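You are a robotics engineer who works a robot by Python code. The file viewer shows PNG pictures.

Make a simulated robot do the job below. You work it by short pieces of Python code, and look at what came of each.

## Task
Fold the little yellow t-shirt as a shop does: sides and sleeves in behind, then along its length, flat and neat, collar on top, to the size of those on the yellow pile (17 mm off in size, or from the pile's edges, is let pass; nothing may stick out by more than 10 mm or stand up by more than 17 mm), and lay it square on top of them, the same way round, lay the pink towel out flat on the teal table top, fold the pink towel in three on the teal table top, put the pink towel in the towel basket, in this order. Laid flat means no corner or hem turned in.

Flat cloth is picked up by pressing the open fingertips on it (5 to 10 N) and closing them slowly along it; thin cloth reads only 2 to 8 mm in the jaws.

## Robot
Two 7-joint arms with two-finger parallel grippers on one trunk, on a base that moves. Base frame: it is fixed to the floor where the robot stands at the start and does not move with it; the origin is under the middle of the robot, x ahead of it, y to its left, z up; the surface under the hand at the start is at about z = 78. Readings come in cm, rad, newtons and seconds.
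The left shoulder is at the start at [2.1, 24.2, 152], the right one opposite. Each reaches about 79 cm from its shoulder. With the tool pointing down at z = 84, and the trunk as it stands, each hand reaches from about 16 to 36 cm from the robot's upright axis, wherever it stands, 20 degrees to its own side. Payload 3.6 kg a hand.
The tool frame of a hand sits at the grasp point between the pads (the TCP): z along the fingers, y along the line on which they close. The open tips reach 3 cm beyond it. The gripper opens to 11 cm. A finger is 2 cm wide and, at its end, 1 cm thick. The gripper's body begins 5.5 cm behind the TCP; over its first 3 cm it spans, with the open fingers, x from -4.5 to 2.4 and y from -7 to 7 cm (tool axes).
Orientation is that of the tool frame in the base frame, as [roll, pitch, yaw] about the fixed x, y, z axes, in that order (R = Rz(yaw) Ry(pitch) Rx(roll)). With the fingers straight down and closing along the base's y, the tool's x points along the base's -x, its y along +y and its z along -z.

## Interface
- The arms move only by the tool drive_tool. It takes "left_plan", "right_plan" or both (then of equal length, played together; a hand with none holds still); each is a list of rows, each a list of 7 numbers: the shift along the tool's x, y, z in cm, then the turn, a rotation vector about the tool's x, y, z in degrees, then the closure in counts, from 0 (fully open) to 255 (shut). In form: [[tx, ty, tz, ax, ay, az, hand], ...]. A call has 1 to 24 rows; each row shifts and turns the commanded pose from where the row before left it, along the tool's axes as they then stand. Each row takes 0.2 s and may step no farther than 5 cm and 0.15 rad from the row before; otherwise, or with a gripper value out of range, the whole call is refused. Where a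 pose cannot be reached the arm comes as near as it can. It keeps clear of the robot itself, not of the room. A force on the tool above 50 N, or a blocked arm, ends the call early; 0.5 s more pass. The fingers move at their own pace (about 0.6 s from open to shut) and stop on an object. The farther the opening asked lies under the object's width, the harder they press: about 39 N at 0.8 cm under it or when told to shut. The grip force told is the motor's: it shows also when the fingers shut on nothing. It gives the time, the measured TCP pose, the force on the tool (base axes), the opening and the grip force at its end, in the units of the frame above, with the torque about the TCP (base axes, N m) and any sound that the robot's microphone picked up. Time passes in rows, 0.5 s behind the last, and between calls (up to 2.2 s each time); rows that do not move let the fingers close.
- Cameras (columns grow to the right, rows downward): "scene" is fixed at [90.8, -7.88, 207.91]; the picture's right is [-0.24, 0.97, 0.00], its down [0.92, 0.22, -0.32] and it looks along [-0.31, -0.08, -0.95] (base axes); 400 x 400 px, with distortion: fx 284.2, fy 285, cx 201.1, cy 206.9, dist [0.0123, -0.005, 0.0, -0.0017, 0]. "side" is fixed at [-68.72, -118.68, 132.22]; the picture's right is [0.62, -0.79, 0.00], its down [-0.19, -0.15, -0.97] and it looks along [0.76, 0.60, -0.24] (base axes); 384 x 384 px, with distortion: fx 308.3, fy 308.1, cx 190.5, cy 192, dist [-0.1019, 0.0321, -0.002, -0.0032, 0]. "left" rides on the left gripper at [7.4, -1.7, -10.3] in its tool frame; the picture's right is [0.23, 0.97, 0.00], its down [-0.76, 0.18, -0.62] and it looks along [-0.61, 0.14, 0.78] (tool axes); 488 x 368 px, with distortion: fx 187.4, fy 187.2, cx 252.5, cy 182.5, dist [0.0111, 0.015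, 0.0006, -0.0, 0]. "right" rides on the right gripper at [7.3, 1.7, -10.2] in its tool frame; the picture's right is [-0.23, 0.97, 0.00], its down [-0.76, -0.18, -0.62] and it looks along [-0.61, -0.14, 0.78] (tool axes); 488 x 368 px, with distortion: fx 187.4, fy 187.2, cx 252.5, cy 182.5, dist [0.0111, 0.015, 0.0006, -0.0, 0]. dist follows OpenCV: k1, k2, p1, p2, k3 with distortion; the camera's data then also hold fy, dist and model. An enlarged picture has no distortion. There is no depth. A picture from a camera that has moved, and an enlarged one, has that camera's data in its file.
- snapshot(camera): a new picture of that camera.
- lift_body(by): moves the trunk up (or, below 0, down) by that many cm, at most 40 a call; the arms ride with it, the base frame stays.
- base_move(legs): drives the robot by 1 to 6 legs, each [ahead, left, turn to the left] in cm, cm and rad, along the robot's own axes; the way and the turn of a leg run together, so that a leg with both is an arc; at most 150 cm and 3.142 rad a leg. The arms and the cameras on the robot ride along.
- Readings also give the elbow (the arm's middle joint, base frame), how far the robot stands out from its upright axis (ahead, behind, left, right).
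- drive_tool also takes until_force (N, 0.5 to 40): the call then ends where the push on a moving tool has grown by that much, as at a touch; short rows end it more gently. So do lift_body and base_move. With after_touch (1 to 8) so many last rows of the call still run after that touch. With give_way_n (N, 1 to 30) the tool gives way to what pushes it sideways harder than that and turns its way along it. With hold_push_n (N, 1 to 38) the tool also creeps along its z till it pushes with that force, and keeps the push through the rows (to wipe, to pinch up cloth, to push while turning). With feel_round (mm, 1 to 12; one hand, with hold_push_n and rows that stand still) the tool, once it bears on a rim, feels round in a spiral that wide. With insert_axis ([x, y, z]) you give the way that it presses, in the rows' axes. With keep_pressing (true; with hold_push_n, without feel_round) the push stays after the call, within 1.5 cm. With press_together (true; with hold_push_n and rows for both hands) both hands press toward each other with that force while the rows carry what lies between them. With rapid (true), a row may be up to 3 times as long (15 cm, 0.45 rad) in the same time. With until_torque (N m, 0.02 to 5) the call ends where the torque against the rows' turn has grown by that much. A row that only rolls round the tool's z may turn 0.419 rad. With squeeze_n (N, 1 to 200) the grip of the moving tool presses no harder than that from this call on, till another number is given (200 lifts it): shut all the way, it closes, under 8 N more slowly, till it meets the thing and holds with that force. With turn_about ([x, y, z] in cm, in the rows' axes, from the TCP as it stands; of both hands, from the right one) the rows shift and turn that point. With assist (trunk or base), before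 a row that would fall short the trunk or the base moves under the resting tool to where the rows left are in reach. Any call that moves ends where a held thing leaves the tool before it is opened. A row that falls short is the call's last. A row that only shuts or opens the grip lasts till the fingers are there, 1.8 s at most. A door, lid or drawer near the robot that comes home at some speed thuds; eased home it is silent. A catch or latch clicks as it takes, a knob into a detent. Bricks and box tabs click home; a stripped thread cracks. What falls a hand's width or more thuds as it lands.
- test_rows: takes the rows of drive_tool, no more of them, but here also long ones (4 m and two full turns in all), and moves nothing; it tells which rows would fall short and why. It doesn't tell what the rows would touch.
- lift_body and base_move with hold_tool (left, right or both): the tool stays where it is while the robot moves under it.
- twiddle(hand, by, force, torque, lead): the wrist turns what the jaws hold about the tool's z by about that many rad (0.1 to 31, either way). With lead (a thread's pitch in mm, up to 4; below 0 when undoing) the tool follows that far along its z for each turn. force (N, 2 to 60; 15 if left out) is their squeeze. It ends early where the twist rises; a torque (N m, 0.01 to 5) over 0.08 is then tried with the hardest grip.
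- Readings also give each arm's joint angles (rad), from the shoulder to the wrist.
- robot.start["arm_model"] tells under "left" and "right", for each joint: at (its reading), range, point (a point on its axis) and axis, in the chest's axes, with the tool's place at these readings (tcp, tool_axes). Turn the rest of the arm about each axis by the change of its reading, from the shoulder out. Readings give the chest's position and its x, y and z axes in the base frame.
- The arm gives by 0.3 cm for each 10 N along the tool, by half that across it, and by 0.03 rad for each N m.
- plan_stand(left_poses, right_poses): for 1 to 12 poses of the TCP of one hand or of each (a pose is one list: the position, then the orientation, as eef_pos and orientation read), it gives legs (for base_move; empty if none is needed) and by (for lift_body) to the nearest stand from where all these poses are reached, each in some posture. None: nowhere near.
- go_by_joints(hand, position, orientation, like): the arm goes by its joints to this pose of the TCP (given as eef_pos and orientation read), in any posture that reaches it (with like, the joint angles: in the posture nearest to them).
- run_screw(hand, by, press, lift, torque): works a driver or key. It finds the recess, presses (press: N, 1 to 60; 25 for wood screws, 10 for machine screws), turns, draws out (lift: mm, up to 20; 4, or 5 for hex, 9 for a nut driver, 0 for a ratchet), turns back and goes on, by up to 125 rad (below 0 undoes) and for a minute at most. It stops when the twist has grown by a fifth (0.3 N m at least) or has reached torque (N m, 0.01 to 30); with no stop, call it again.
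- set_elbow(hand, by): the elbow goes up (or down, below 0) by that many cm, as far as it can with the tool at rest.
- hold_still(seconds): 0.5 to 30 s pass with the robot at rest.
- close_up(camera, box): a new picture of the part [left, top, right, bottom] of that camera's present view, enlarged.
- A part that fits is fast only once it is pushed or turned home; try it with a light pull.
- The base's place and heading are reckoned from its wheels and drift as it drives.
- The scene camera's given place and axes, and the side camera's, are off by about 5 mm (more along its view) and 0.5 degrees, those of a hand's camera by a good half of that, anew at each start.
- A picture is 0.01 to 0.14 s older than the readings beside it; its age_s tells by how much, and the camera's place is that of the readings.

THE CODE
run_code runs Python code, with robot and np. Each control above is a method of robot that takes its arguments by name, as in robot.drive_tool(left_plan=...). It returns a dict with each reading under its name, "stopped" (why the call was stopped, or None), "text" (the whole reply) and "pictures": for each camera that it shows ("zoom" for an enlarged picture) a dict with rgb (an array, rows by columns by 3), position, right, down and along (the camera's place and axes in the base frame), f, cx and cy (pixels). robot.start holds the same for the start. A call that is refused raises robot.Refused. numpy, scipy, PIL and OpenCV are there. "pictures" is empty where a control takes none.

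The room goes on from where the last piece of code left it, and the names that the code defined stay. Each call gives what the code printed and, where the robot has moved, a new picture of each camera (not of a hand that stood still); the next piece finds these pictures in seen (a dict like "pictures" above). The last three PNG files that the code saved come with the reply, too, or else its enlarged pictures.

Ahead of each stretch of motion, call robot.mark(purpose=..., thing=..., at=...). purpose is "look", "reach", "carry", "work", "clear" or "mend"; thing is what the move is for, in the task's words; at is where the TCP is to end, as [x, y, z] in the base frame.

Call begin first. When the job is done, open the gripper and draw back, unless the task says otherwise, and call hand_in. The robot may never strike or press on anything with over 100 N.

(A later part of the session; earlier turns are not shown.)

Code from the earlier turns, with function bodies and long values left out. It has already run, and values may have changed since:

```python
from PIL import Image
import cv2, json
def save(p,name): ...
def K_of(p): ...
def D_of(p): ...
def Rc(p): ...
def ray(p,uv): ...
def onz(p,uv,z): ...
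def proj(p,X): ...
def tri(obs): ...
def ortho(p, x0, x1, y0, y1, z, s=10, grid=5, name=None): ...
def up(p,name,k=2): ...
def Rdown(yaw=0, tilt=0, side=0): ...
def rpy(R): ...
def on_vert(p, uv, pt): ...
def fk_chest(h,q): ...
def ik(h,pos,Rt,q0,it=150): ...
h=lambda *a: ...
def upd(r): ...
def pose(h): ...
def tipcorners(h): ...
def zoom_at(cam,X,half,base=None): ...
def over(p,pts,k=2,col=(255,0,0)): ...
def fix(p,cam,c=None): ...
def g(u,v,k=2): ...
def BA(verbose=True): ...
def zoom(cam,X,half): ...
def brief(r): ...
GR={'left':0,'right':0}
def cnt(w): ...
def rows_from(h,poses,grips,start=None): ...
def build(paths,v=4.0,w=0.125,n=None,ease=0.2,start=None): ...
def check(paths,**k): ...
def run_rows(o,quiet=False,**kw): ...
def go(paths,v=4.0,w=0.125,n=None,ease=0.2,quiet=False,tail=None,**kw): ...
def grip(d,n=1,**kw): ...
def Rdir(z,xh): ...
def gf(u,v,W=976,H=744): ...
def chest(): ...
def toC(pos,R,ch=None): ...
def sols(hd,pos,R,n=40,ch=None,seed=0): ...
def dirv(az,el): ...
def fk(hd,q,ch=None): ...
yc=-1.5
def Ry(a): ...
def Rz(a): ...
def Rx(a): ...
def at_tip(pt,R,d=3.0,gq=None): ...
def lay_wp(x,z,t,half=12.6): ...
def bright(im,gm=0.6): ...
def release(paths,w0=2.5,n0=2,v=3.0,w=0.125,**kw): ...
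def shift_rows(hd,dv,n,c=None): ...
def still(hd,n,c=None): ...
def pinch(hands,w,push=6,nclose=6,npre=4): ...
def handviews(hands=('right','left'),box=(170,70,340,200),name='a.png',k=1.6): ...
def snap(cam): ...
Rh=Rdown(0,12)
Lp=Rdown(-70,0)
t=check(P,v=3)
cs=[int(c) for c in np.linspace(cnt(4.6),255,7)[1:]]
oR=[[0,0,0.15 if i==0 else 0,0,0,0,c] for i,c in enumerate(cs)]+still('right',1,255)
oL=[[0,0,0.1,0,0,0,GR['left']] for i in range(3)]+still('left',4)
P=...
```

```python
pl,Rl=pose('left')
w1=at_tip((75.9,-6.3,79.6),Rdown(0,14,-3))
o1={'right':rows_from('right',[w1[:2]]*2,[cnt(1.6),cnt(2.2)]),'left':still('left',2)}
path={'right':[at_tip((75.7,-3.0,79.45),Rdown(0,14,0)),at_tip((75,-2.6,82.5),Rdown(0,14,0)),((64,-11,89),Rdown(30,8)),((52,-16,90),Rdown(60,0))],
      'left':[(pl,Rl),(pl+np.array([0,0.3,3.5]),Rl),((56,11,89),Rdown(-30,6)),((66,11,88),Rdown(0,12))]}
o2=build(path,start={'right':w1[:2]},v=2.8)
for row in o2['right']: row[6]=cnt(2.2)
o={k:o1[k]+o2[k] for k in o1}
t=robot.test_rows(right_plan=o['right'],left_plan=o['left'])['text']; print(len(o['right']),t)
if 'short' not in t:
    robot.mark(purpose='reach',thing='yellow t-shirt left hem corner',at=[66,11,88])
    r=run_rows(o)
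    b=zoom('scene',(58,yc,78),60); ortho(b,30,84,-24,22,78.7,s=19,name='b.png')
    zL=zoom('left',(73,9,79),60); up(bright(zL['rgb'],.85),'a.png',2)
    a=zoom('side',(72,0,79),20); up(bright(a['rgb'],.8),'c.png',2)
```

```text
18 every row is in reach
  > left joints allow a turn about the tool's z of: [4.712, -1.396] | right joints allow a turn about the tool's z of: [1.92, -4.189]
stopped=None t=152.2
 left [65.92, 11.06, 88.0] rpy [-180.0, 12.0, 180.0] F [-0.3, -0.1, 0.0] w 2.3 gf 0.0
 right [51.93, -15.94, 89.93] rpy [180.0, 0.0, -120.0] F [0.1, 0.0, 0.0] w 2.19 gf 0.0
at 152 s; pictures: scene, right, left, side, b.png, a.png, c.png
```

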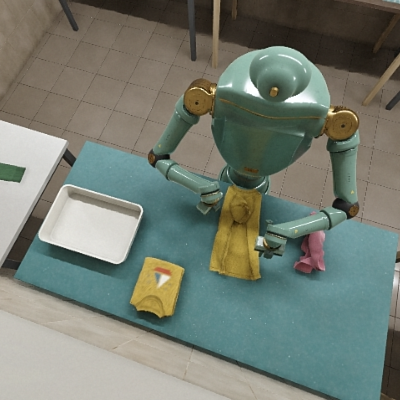

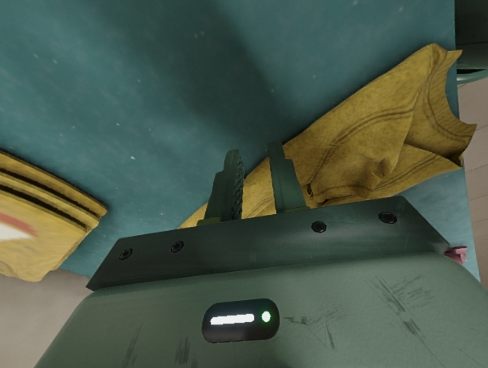

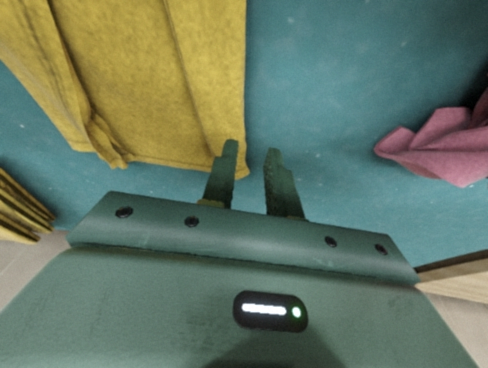

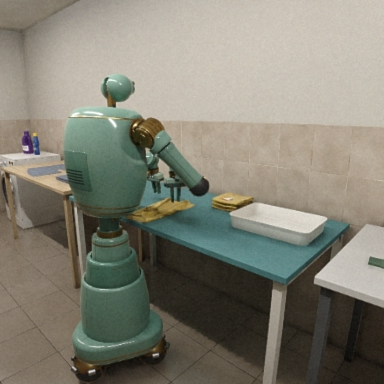

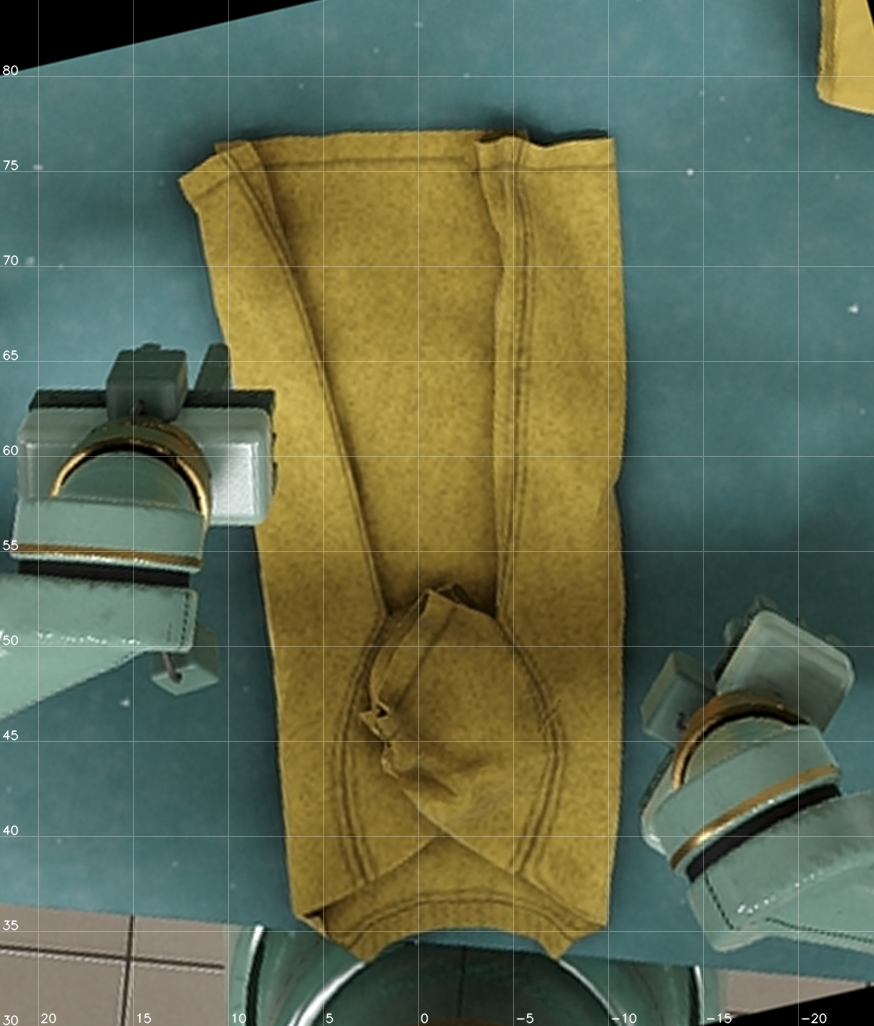

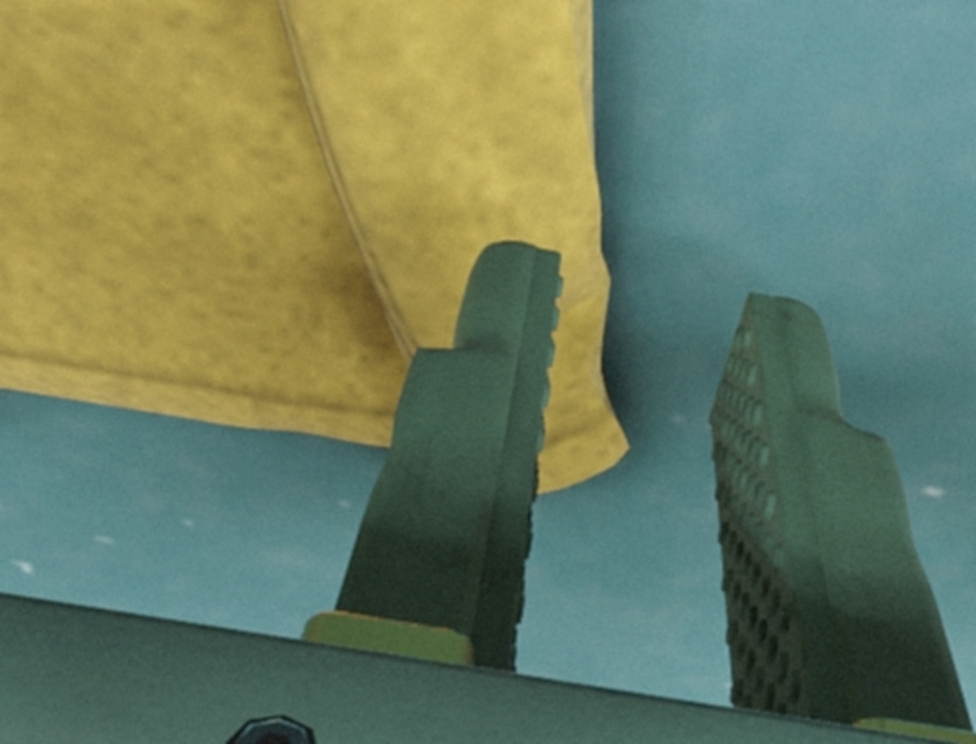

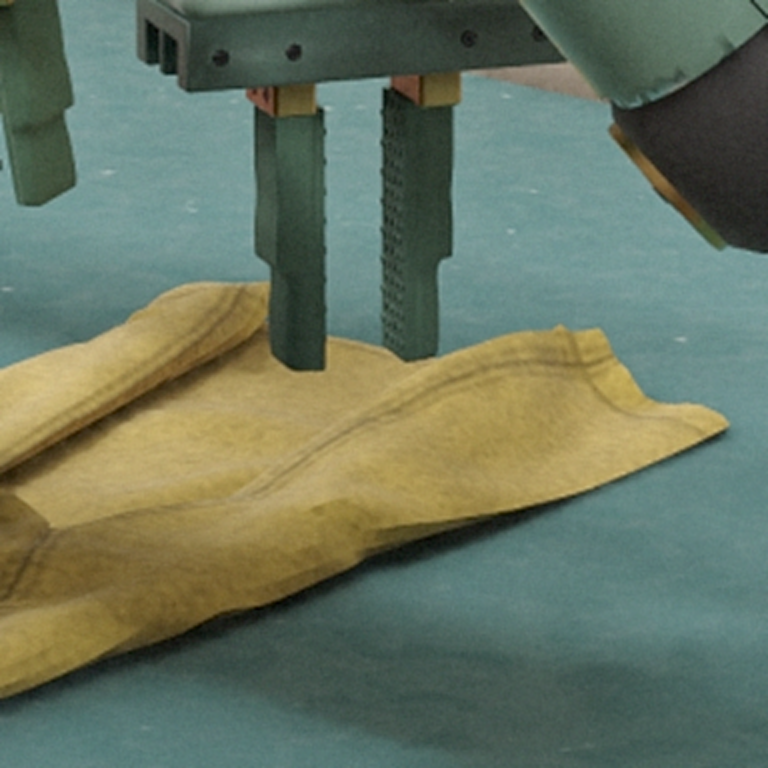

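```python
a=zoom('side',(73,8,79),8); b=zoom('scene',(73,9,79),12)
ims=[]
edge=[(76.5,8.65),(75,8.0),(73.5,7.5),(72,7.1),(70,6.5),(68,6.0)]
im=cv2.resize(bright(a['rgb'],.8),None,fx=2,fy=2,interpolation=cv2.INTER_CUBIC)
for z,col in((78.4,(0,0,255)),(79.2,(255,0,0)),(80,(0,255,0))):
    for x,y in edge:
        u,v=proj(a,(x,y,z)); cv2.circle(im,(int(u*2+1),int(v*2+1)),2,col,-1)
im2=over(b,[(x,y,79.4) for x,y in edge])
Image.fromarray(np.hstack([im,cv2.resize(im2,(768,768))])).save('a.png')
```

```text
at 152 s; pictures: a.png
```

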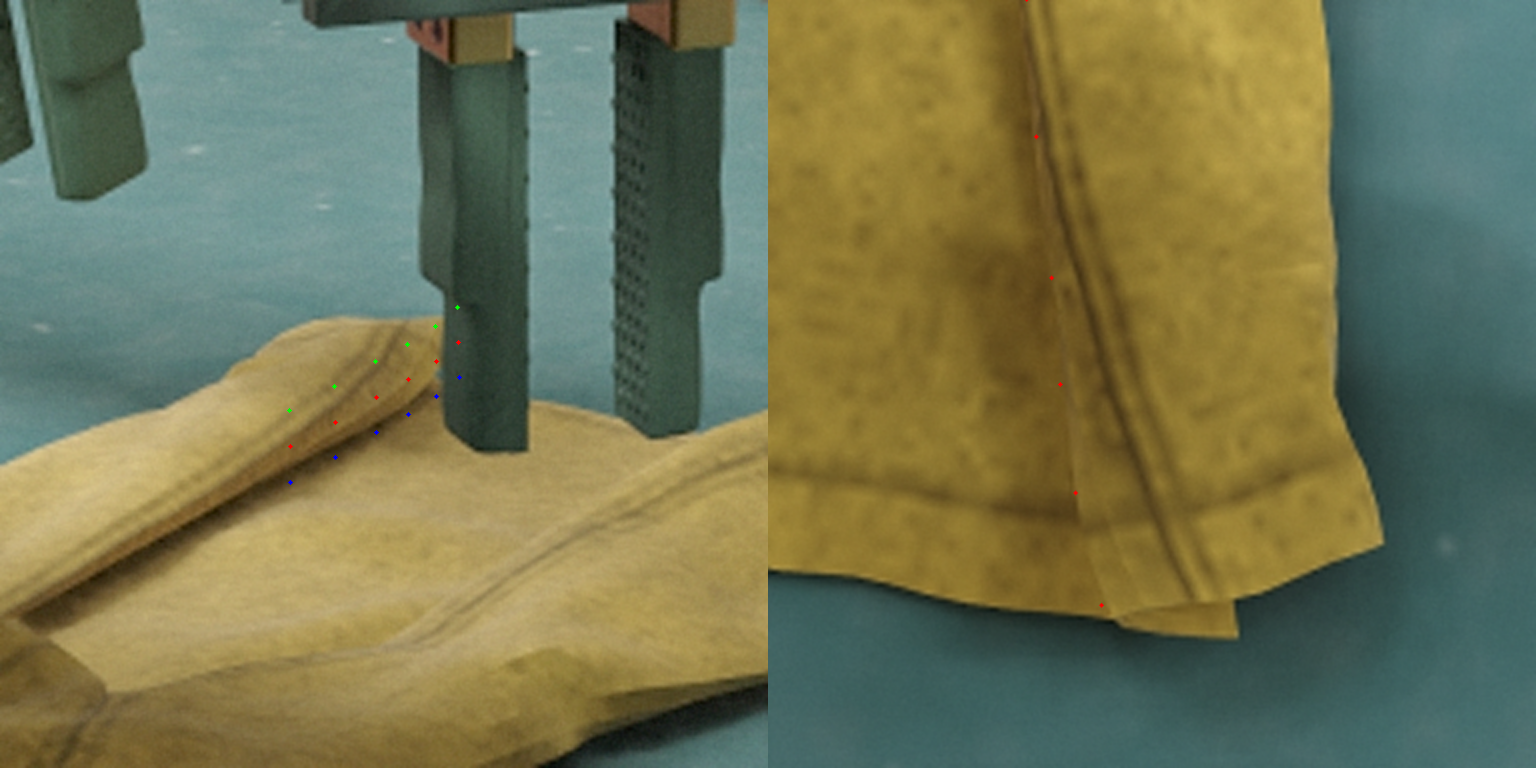

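```python
Rq=Rdown(0,8,40)
def at_Q(Q,R,w,sgn=-1):
    # Q: the tip of the inner face of the finger on the sgn side of the tool's y
    return (np.array(Q,float)-3*R[:,2]-sgn*w/2*R[:,1],R,cnt(w))
P={'right':[((63,-8,89),Rdown(20,8,20),cnt(3)),at_Q((73.6,4.5,82),Rq,3),at_Q((74.4,6.6,79.4),Rq,3),at_Q((74.4,8.6,79.25),Rq,3)],
   'left':[((59,17,90),Rdown(-25,6)),((50,18,90),Rdown(-55,0)),((49,18,90),Rdown(-58,0)),((48.5,18,90),Rdown(-60,0))]}
t=check(P,v=3)
if 'short' not in t:
    robot.mark(purpose='reach',thing='yellow t-shirt left hem corner',at=[74,7.8,82.5])
    r=go(P,v=3)
    Z=handviews(('right',),k=2)
    a=zoom('side',(73,6,80),14); up(bright(a['rgb'],.8),'c.png',2)
    b=zoom('scene',(73,7,79),16); up(b,'b.png',2)
```

```text
17 rows: every row is in reach
  > left joints allow a turn about the tool's z of: [3.84, -2.094] | right joints allow a turn about the tool's z of: [2.443, -3.665]
stopped=None t=156.0
 left [48.41, 17.92, 90.01] rpy [180.0, 0.0, 120.0] F [0.0, -0.1, 0.5] w 2.3 gf 0.0
 right [73.91, 7.91, 82.51] rpy [140.0, 6.0, 175.0] F [-0.6, -0.3, 0.4] w 3.09 gf 0.0
at 156 s; pictures: scene, right, left, side, a.png, c.png, b.png
```

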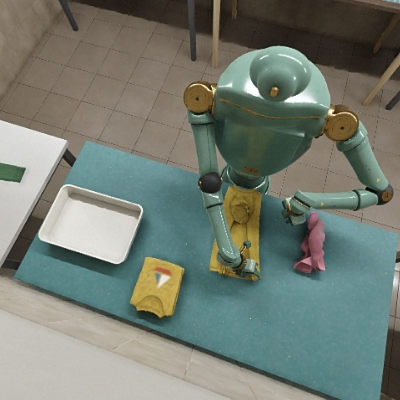

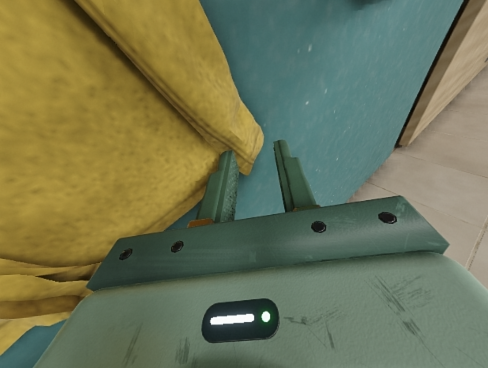

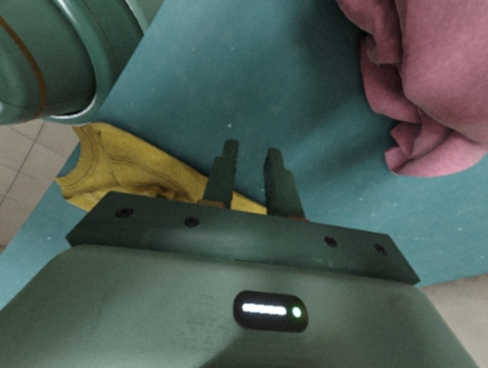

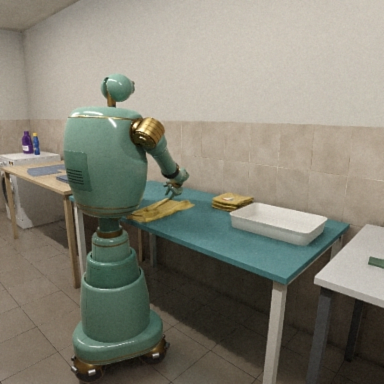

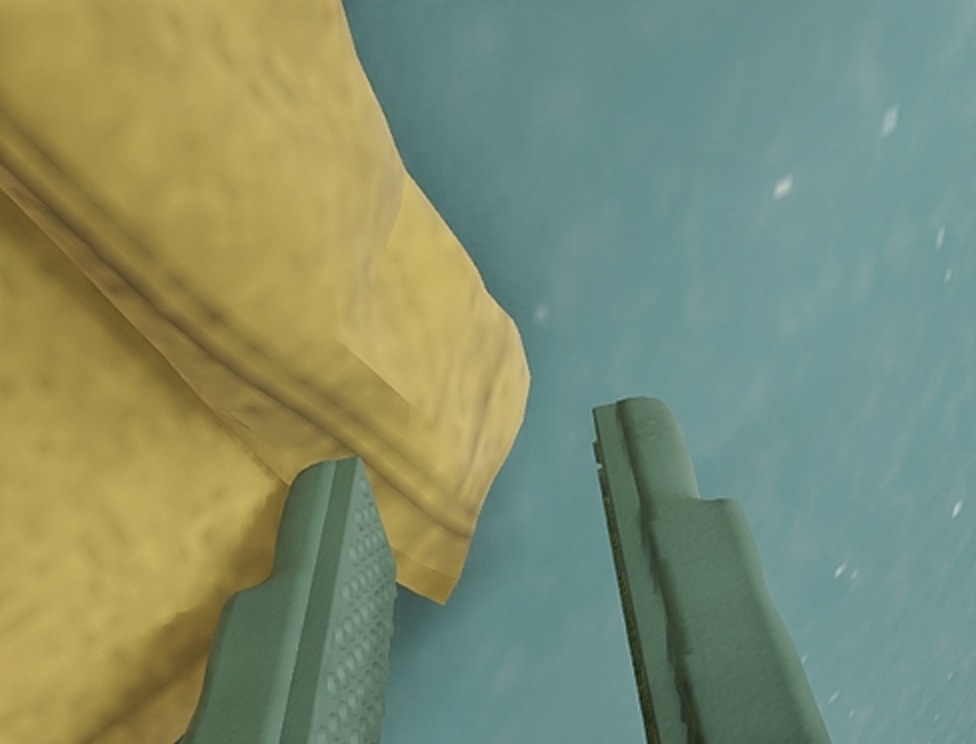

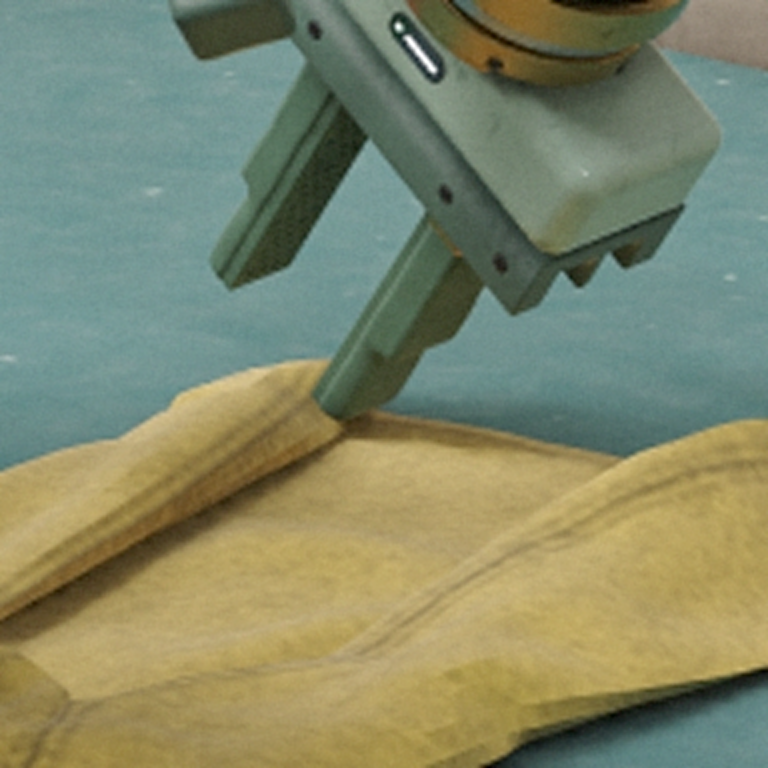

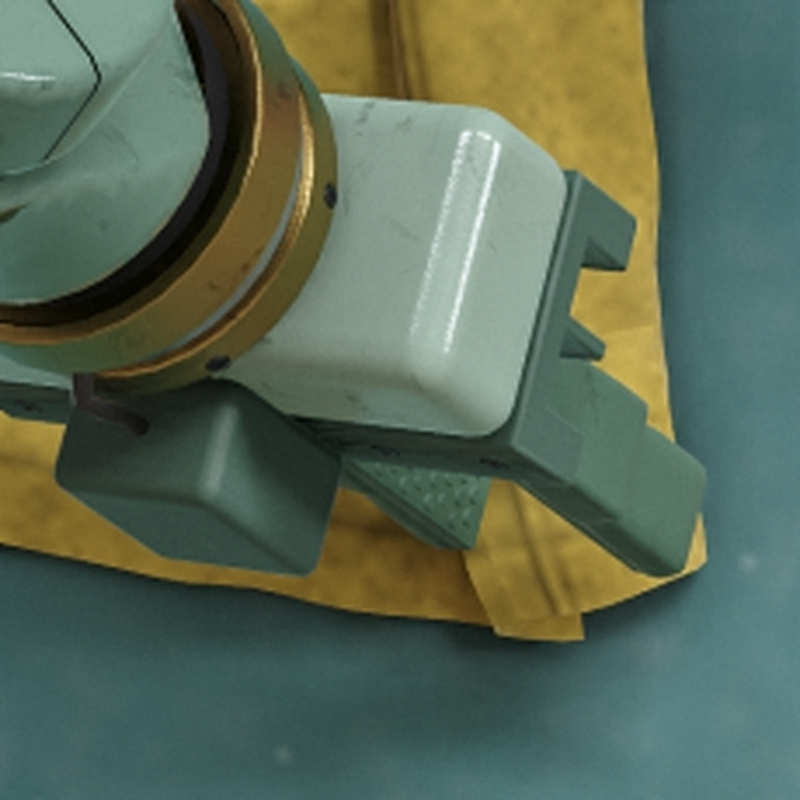

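```python
Rq2=Rdown(0,16,8)
P={'right':[at_Q((74.4,8.4,79.05),Rq2,2.6)]}
t=check(P,w=0.1)
if 'short' not in t:
    robot.mark(purpose='reach',thing='yellow t-shirt left hem corner',at=[73.6,9.3,82])
    o=build(P,w=0.1); p0,R_,_=P['right'][0]
    ws=np.linspace(2.6,0,7)[1:]; poses=[(p0+np.array([0,-0.4,-0.25])*(i+1)/6,R_) for i in range(6)]
    o['right']+=rows_from('right',poses,[cnt(w) for w in ws],start=(p0,R_))+still('right',1,255)
    r=run_rows(o)
    Z=handviews(('right',),k=2)
    a=zoom('side',(73,6,80),14); up(bright(a['rgb'],.8),'c.png',2)
```

```text
8 rows: every row is in reach
  > right joints allow a turn about the tool's z of: [1.745, -4.189]
stopped=None t=160.4
 left [48.4, 17.93, 90.02] rpy [180.0, 0.0, 120.0] F [0.2, -0.1, 0.5] w 2.3 gf 0.0
 right [73.54, 8.96, 81.91] rpy [172.0, 16.0, 178.0] F [-0.4, -0.4, 1.0] w 0.22 gf 38.8
at 160 s; pictures: scene, right, side, a.png, c.png
```

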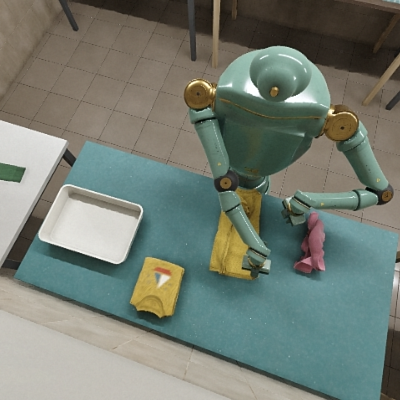

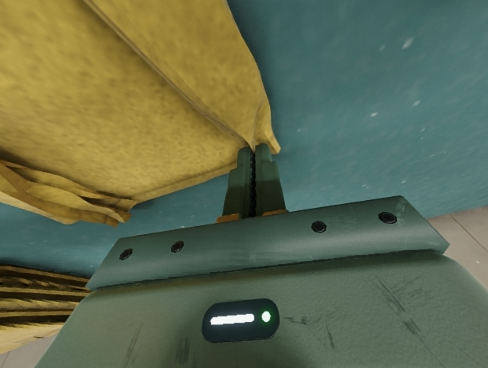

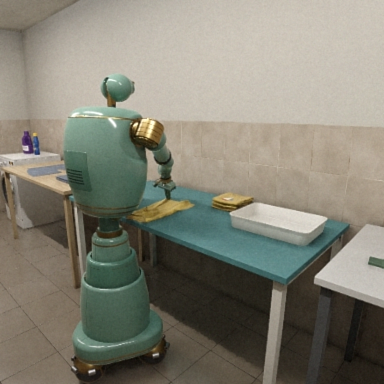

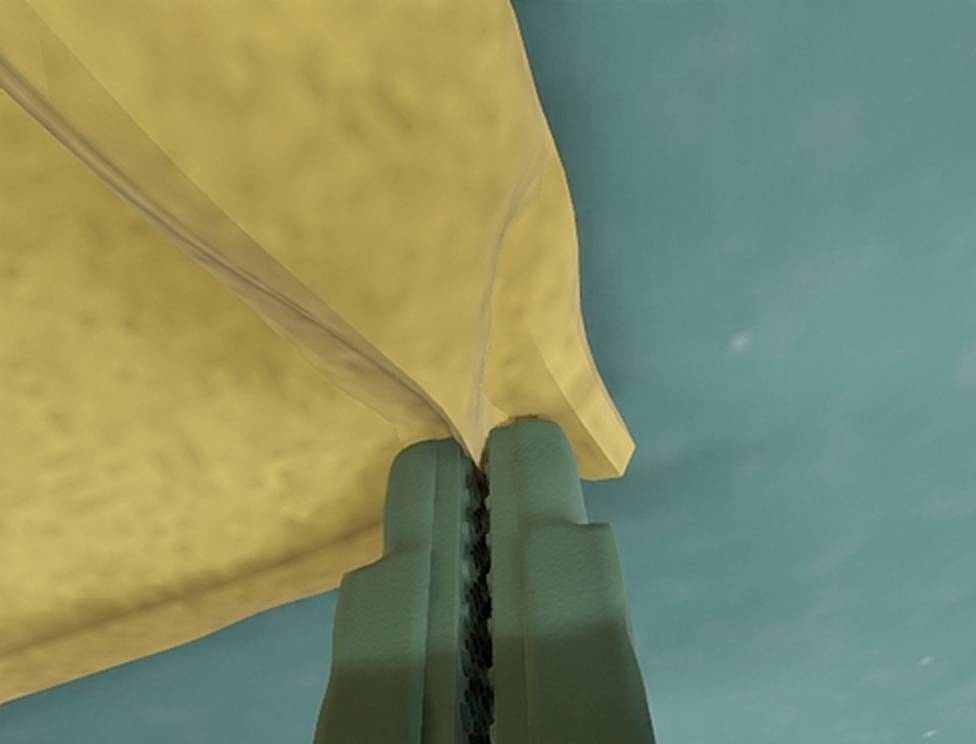

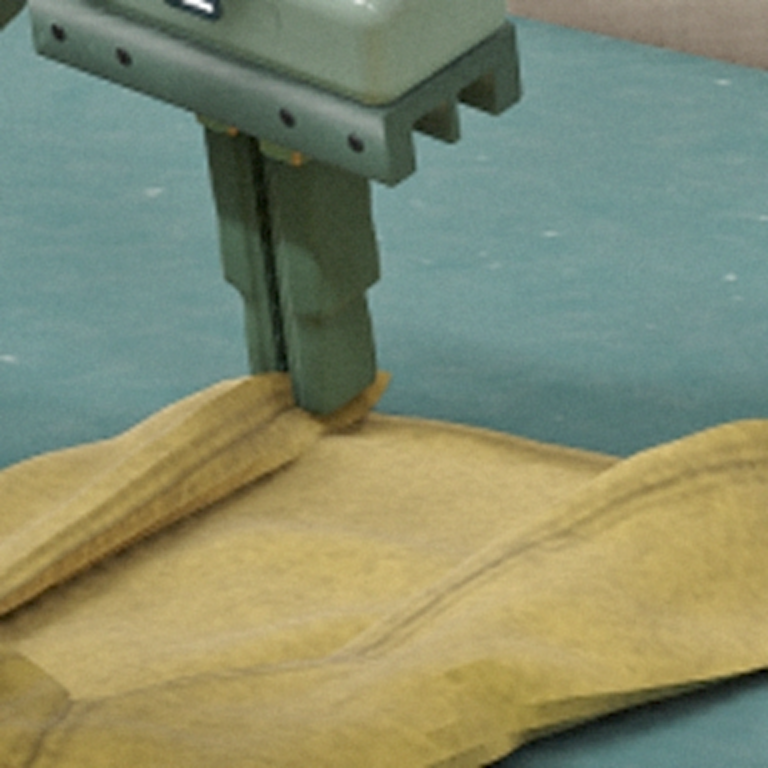

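```python
P={'right':[at_tip((74.6,8.4,80.8),Rdown(0,16,8)),at_tip((75.0,5.6,81.7),Rdown(0,14,10)),at_tip((75.3,3.2,79.9),Rdown(0,13,12))]}
if 'short' not in check(P,v=1.2):
    robot.mark(purpose='work',thing='yellow t-shirt left side',at=[74.6,2.6,82.8])
    r=go(P,v=1.2)
    b=zoom('scene',(58,yc,78),60); ortho(b,30,84,-24,22,78.7,s=19,name='b.png')
    Z=handviews(('right',),box=(110,0,400,215),k=2)
    a=zoom('side',(70,2,79),20); up(bright(a['rgb'],.8),'c.png',2)
```

```text
9 rows: every row is in reach
  > right joints allow a turn about the tool's z of: [1.745, -4.189]
stopped=None t=162.7
 left [48.42, 17.91, 90.02] rpy [180.0, 0.0, 120.0] F [0.2, -0.2, 0.6] w 2.3 gf 0.1
 right [74.69, 2.56, 82.69] rpy [168.0, 12.0, 177.0] F [-0.9, 0.1, -0.1] w 0.22 gf 38.7
at 163 s; pictures: scene, right, side, b.png, a.png, c.png
```

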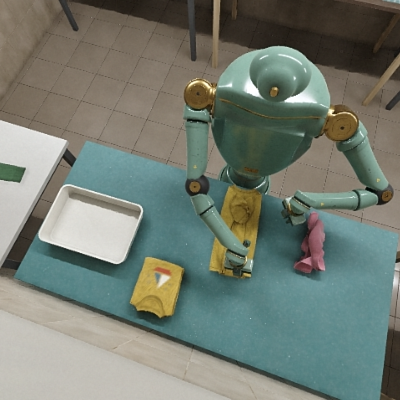

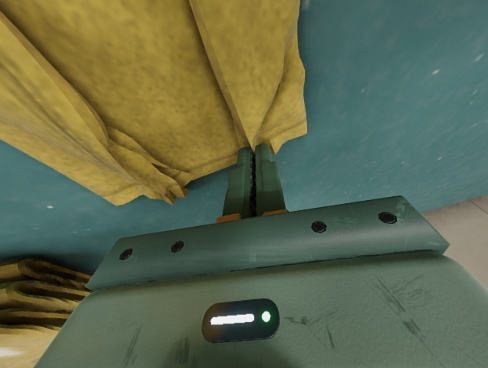

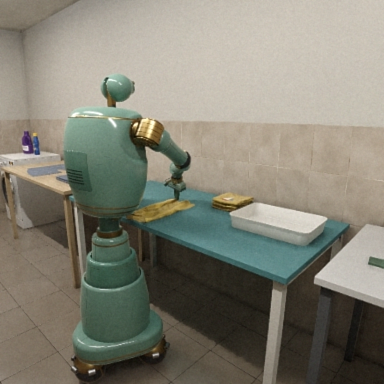

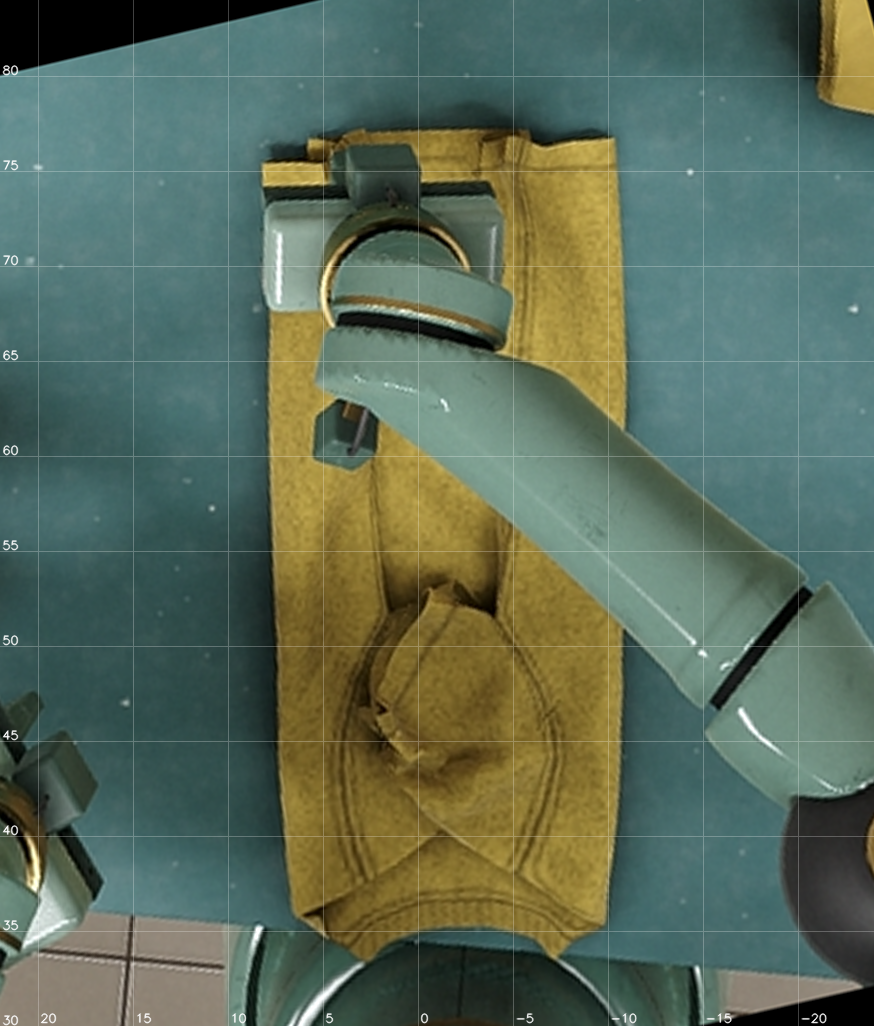

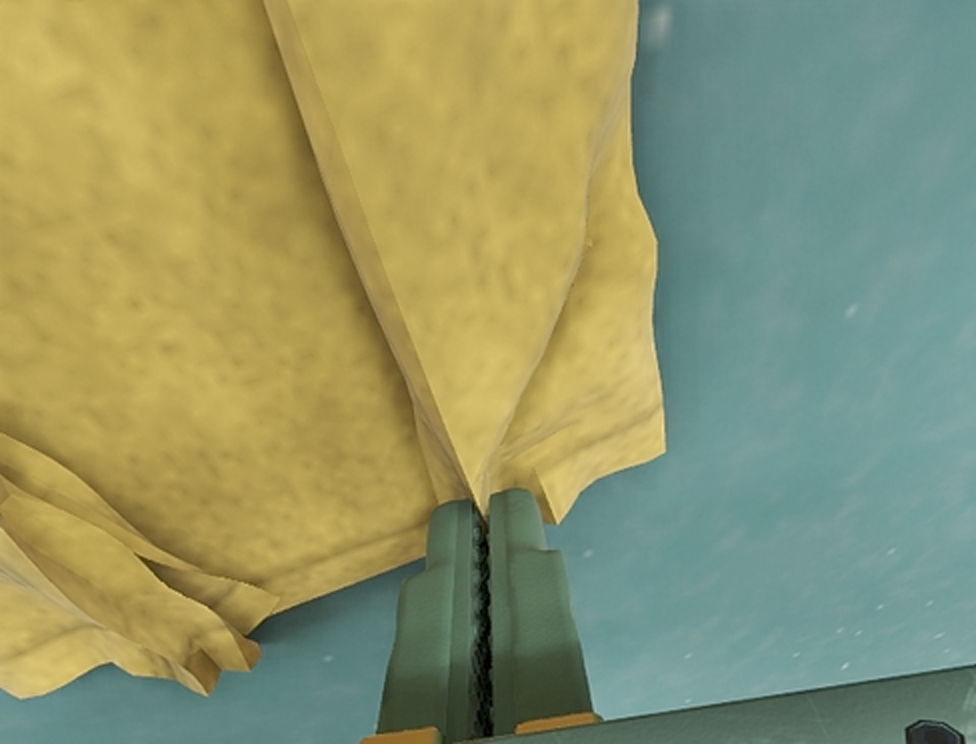

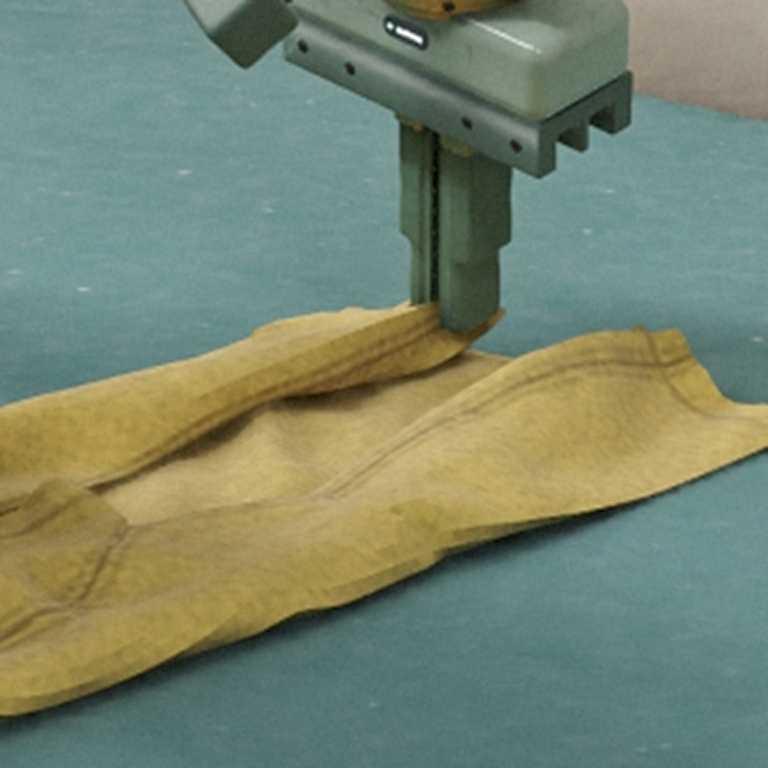

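```python
Rt=Rdown(0,12,0)
w1=at_tip((75.5,1.6,79.4),Rdown(0,13,8))
o=build({'right':[w1]},v=0.8)
o['right']+=rows_from('right',[w1[:2]]*2,[cnt(1.2),cnt(2.0)],start=w1[:2])
GRs=GR['right']; GR['right']=cnt(2.0)
path=[at_tip((75.3,0.8,82.2),Rdown(0,12,4),gq=cnt(3)),at_tip((74.6,-1.6,82.5),Rt,gq=cnt(9.6)),at_tip((74.4,-1.6,79.9),Rt,gq=cnt(9.6))]
o2=build({'right':path},start={'right':w1[:2]},n=9); GR['right']=GRs
o['right']+=o2['right']
t=robot.test_rows(right_plan=o['right'])['text']; print(len(o['right']),t)
if 'short' not in t:
    robot.mark(purpose='work',thing='yellow t-shirt hem flaps',at=[73.8,-1.6,82.8])
    r=run_rows(o)
    Z=handviews(('right',),box=(110,0,400,215),k=2)
    b=zoom('scene',(58,yc,78),60); ortho(b,30,84,-24,22,78.7,s=19,name='b.png')
```

```text
14 every row is in reach
  > right joints allow a turn about the tool's z of: [1.571, -4.363]
stopped=None t=175.5
 left [48.42, 17.91, 90.02] rpy [180.0, 0.0, 120.0] F [0.0, 0.0, 0.2] w 2.3 gf 0.2
 right [73.77, -1.64, 82.85] rpy [-180.0, 12.0, -180.0] F [-0.4, 0.1, 0.3] w 9.6 gf 0.1
at 175 s; pictures: scene, right, side, a.png, b.png
```

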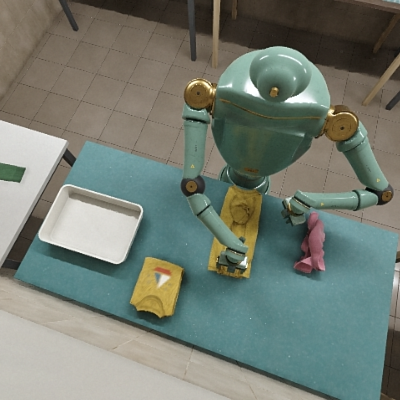

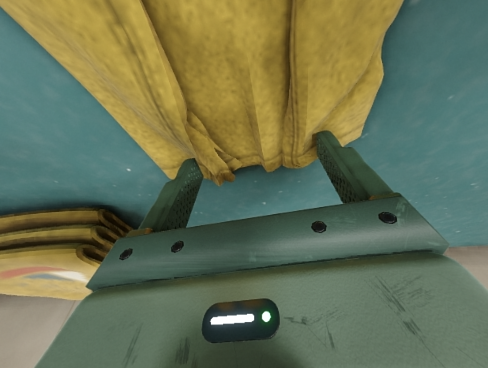

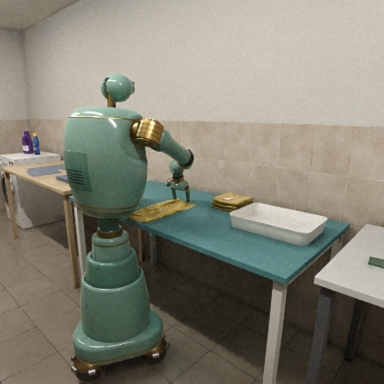

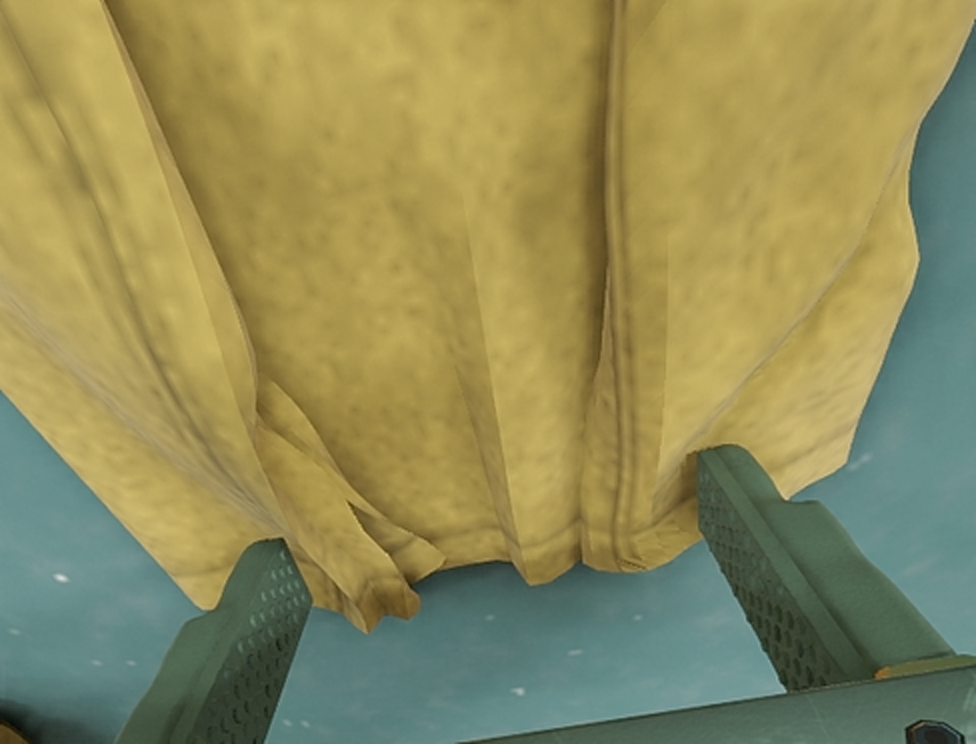

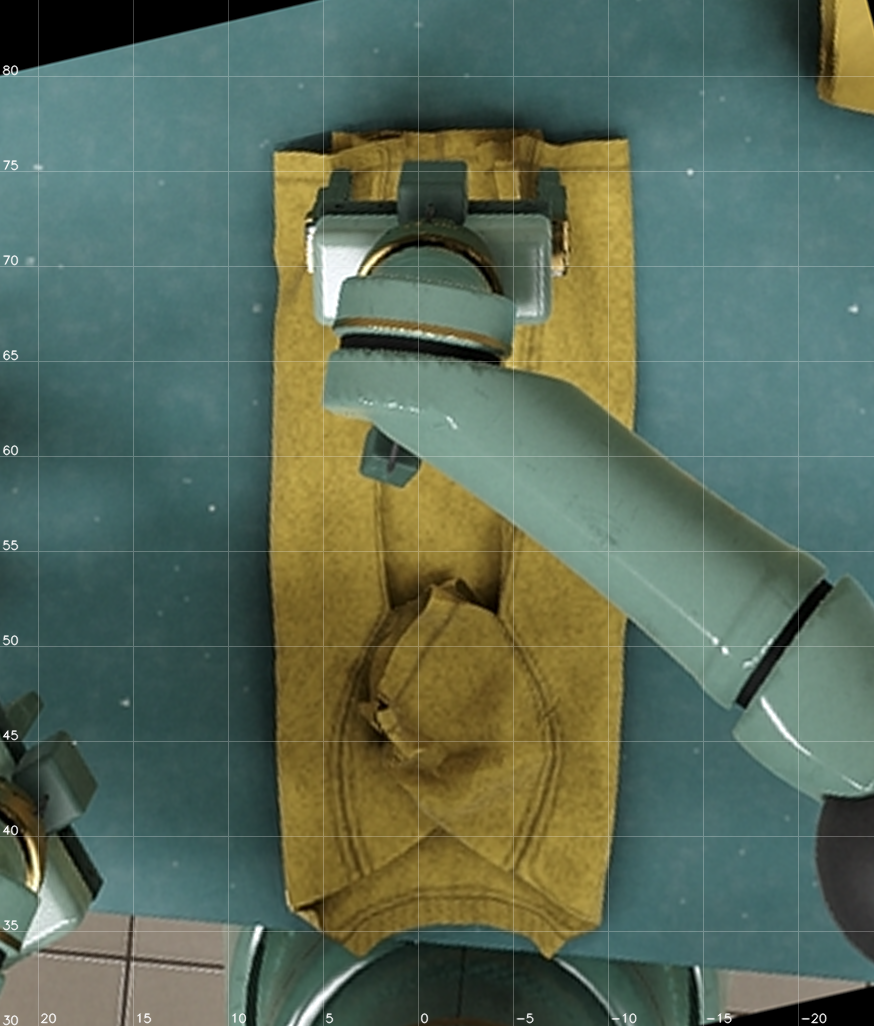

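```python
p0=pose('right')[0]
poses=[(p0+np.array([0,0.25*min(1,(i+1)/6),-0.35*min(1,(i+1)/2)-0.25*(i+1)/6]),Rt) for i in range(6)]
o={'right':rows_from('right',poses,[cnt(w) for w in np.linspace(9.6,5.4,7)[1:]])}
robot.mark(purpose='work',thing='yellow t-shirt hem flaps',at=[73.8,-1.4,81.9])
r=run_rows(o)
r=run_rows({'right':still('right',5)},hold_push_n=5)
Z=handviews(('right',),box=(110,0,400,215),k=2)
b=zoom('scene',(58,yc,78),60); ortho(b,30,84,-24,22,78.7,s=19,name='b.png')
a=zoom('side',(70,-1,79),20); up(bright(a['rgb'],.8),'c.png',2)
```

```text
> right joints allow a turn about the tool's z of: [1.571, -4.363]
stopped=None t=177.8
 left [48.42, 17.92, 90.02] rpy [180.0, 0.0, 120.0] F [0.2, -0.1, 0.2] w 2.3 gf 0.0
 right [73.77, -1.4, 82.24] rpy [180.0, 12.0, -180.0] F [-0.5, 0.0, 0.3] w 5.3 gf 0.7
  > right joints allow a turn about the tool's z of: [1.571, -4.363]
stopped=None t=179.0
 left [48.4, 17.92, 90.03] rpy [180.0, 0.0, 120.0] F [0.2, -0.1, 0.3] w 2.3 gf 0.1
 right [73.86, -1.33, 81.69] rpy [180.0, 12.0, -180.0] F [-0.6, 0.2, 2.5] w 5.3 gf 0.6
at 179 s; pictures: scene, right, side, a.png, b.png, c.png
```

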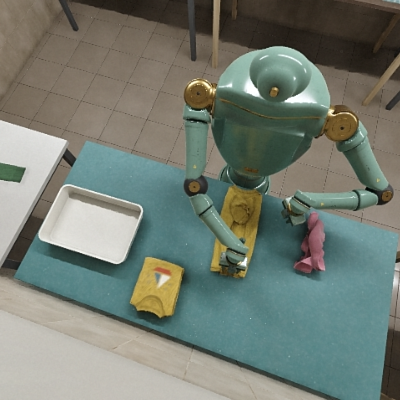

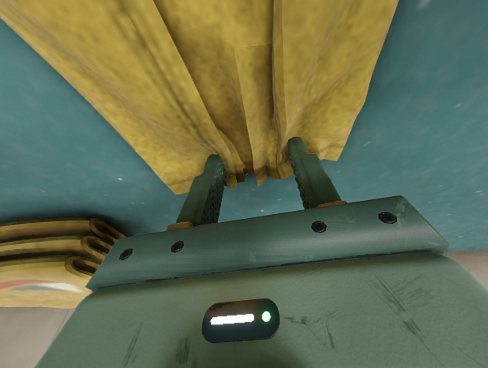

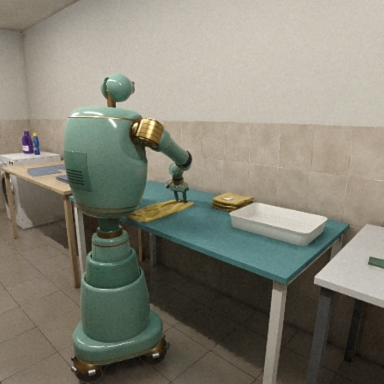

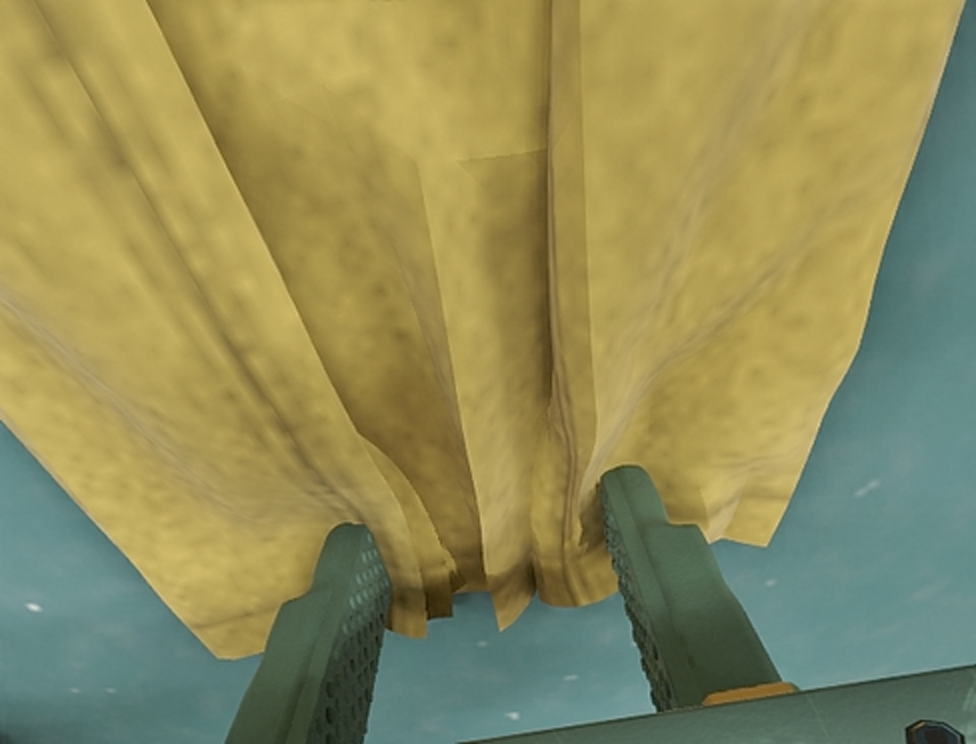

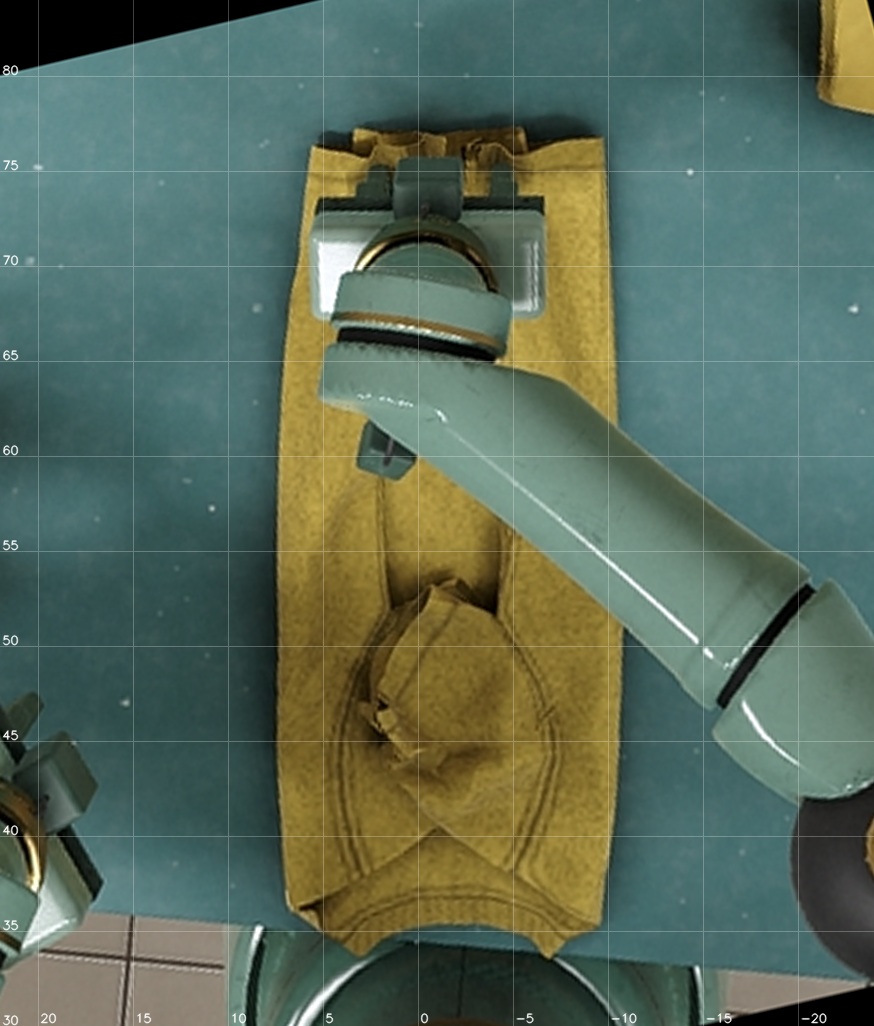

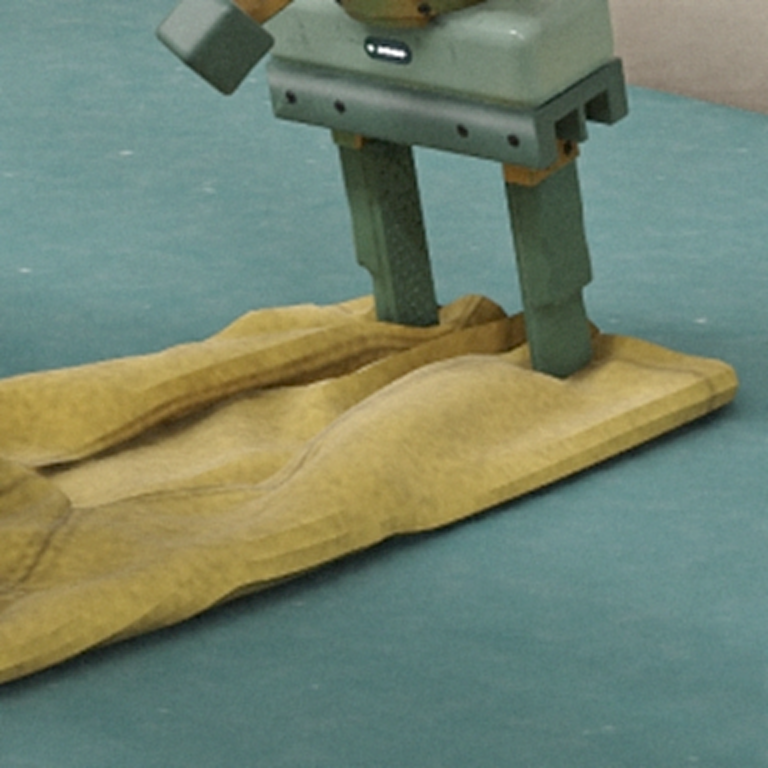

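```python
rows=shift_rows('right',(0,0.35,0),5)
for row,w in zip(rows,np.linspace(5.4,7.7,6)[1:]): row[6]=cnt(w)
robot.mark(purpose='mend',thing='yellow t-shirt hem flaps',at=[73.8,-1.0,81.7])
r=run_rows({'right':rows+still('right',1,cnt(7.7))},hold_push_n=2.5)
p0=pose('right')[0]
P={'right':[(p0+np.array([-0.4,0,3.5]),Rt),((62,-14,90),Rdown(25,6),cnt(5)),((49,-21,90),Rdown(60,0),cnt(4))]}
robot.mark(purpose='clear',thing='yellow t-shirt',at=[49,-21,90])
r=go(P,v=3.2)
b=zoom('scene',(56,yc,78),56); ortho(b,30,82,-16,14,78.9,s=22,grid=2,name='b.png')
a=zoom('side',(58,-2,79),32); up(bright(a['rgb'],.8),'c.png',2.4)
```

```text
> right joints allow a turn about the tool's z of: [1.571, -4.363]
stopped=None t=185.6
 left [48.4, 17.91, 90.03] rpy [180.0, 0.0, 120.0] F [0.1, -0.3, 0.6] w 2.3 gf 0.0
 right [73.92, -1.06, 81.61] rpy [180.0, 12.0, -180.0] F [-0.3, -0.5, 2.3] w 7.7 gf 0.1
  > right joints allow a turn about the tool's z of: [1.92, -3.84]
stopped=None t=189.1
 left [48.42, 17.91, 90.03] rpy [180.0, 0.0, 120.0] F [0.1, -0.3, 0.5] w 2.3 gf 0.0
 right [48.95, -20.85, 89.88] rpy [-180.0, 0.0, -120.0] F [0.1, 0.0, -0.1] w 4.14 gf 0.1
at 189 s; pictures: scene, right, side, b.png, c.png
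```

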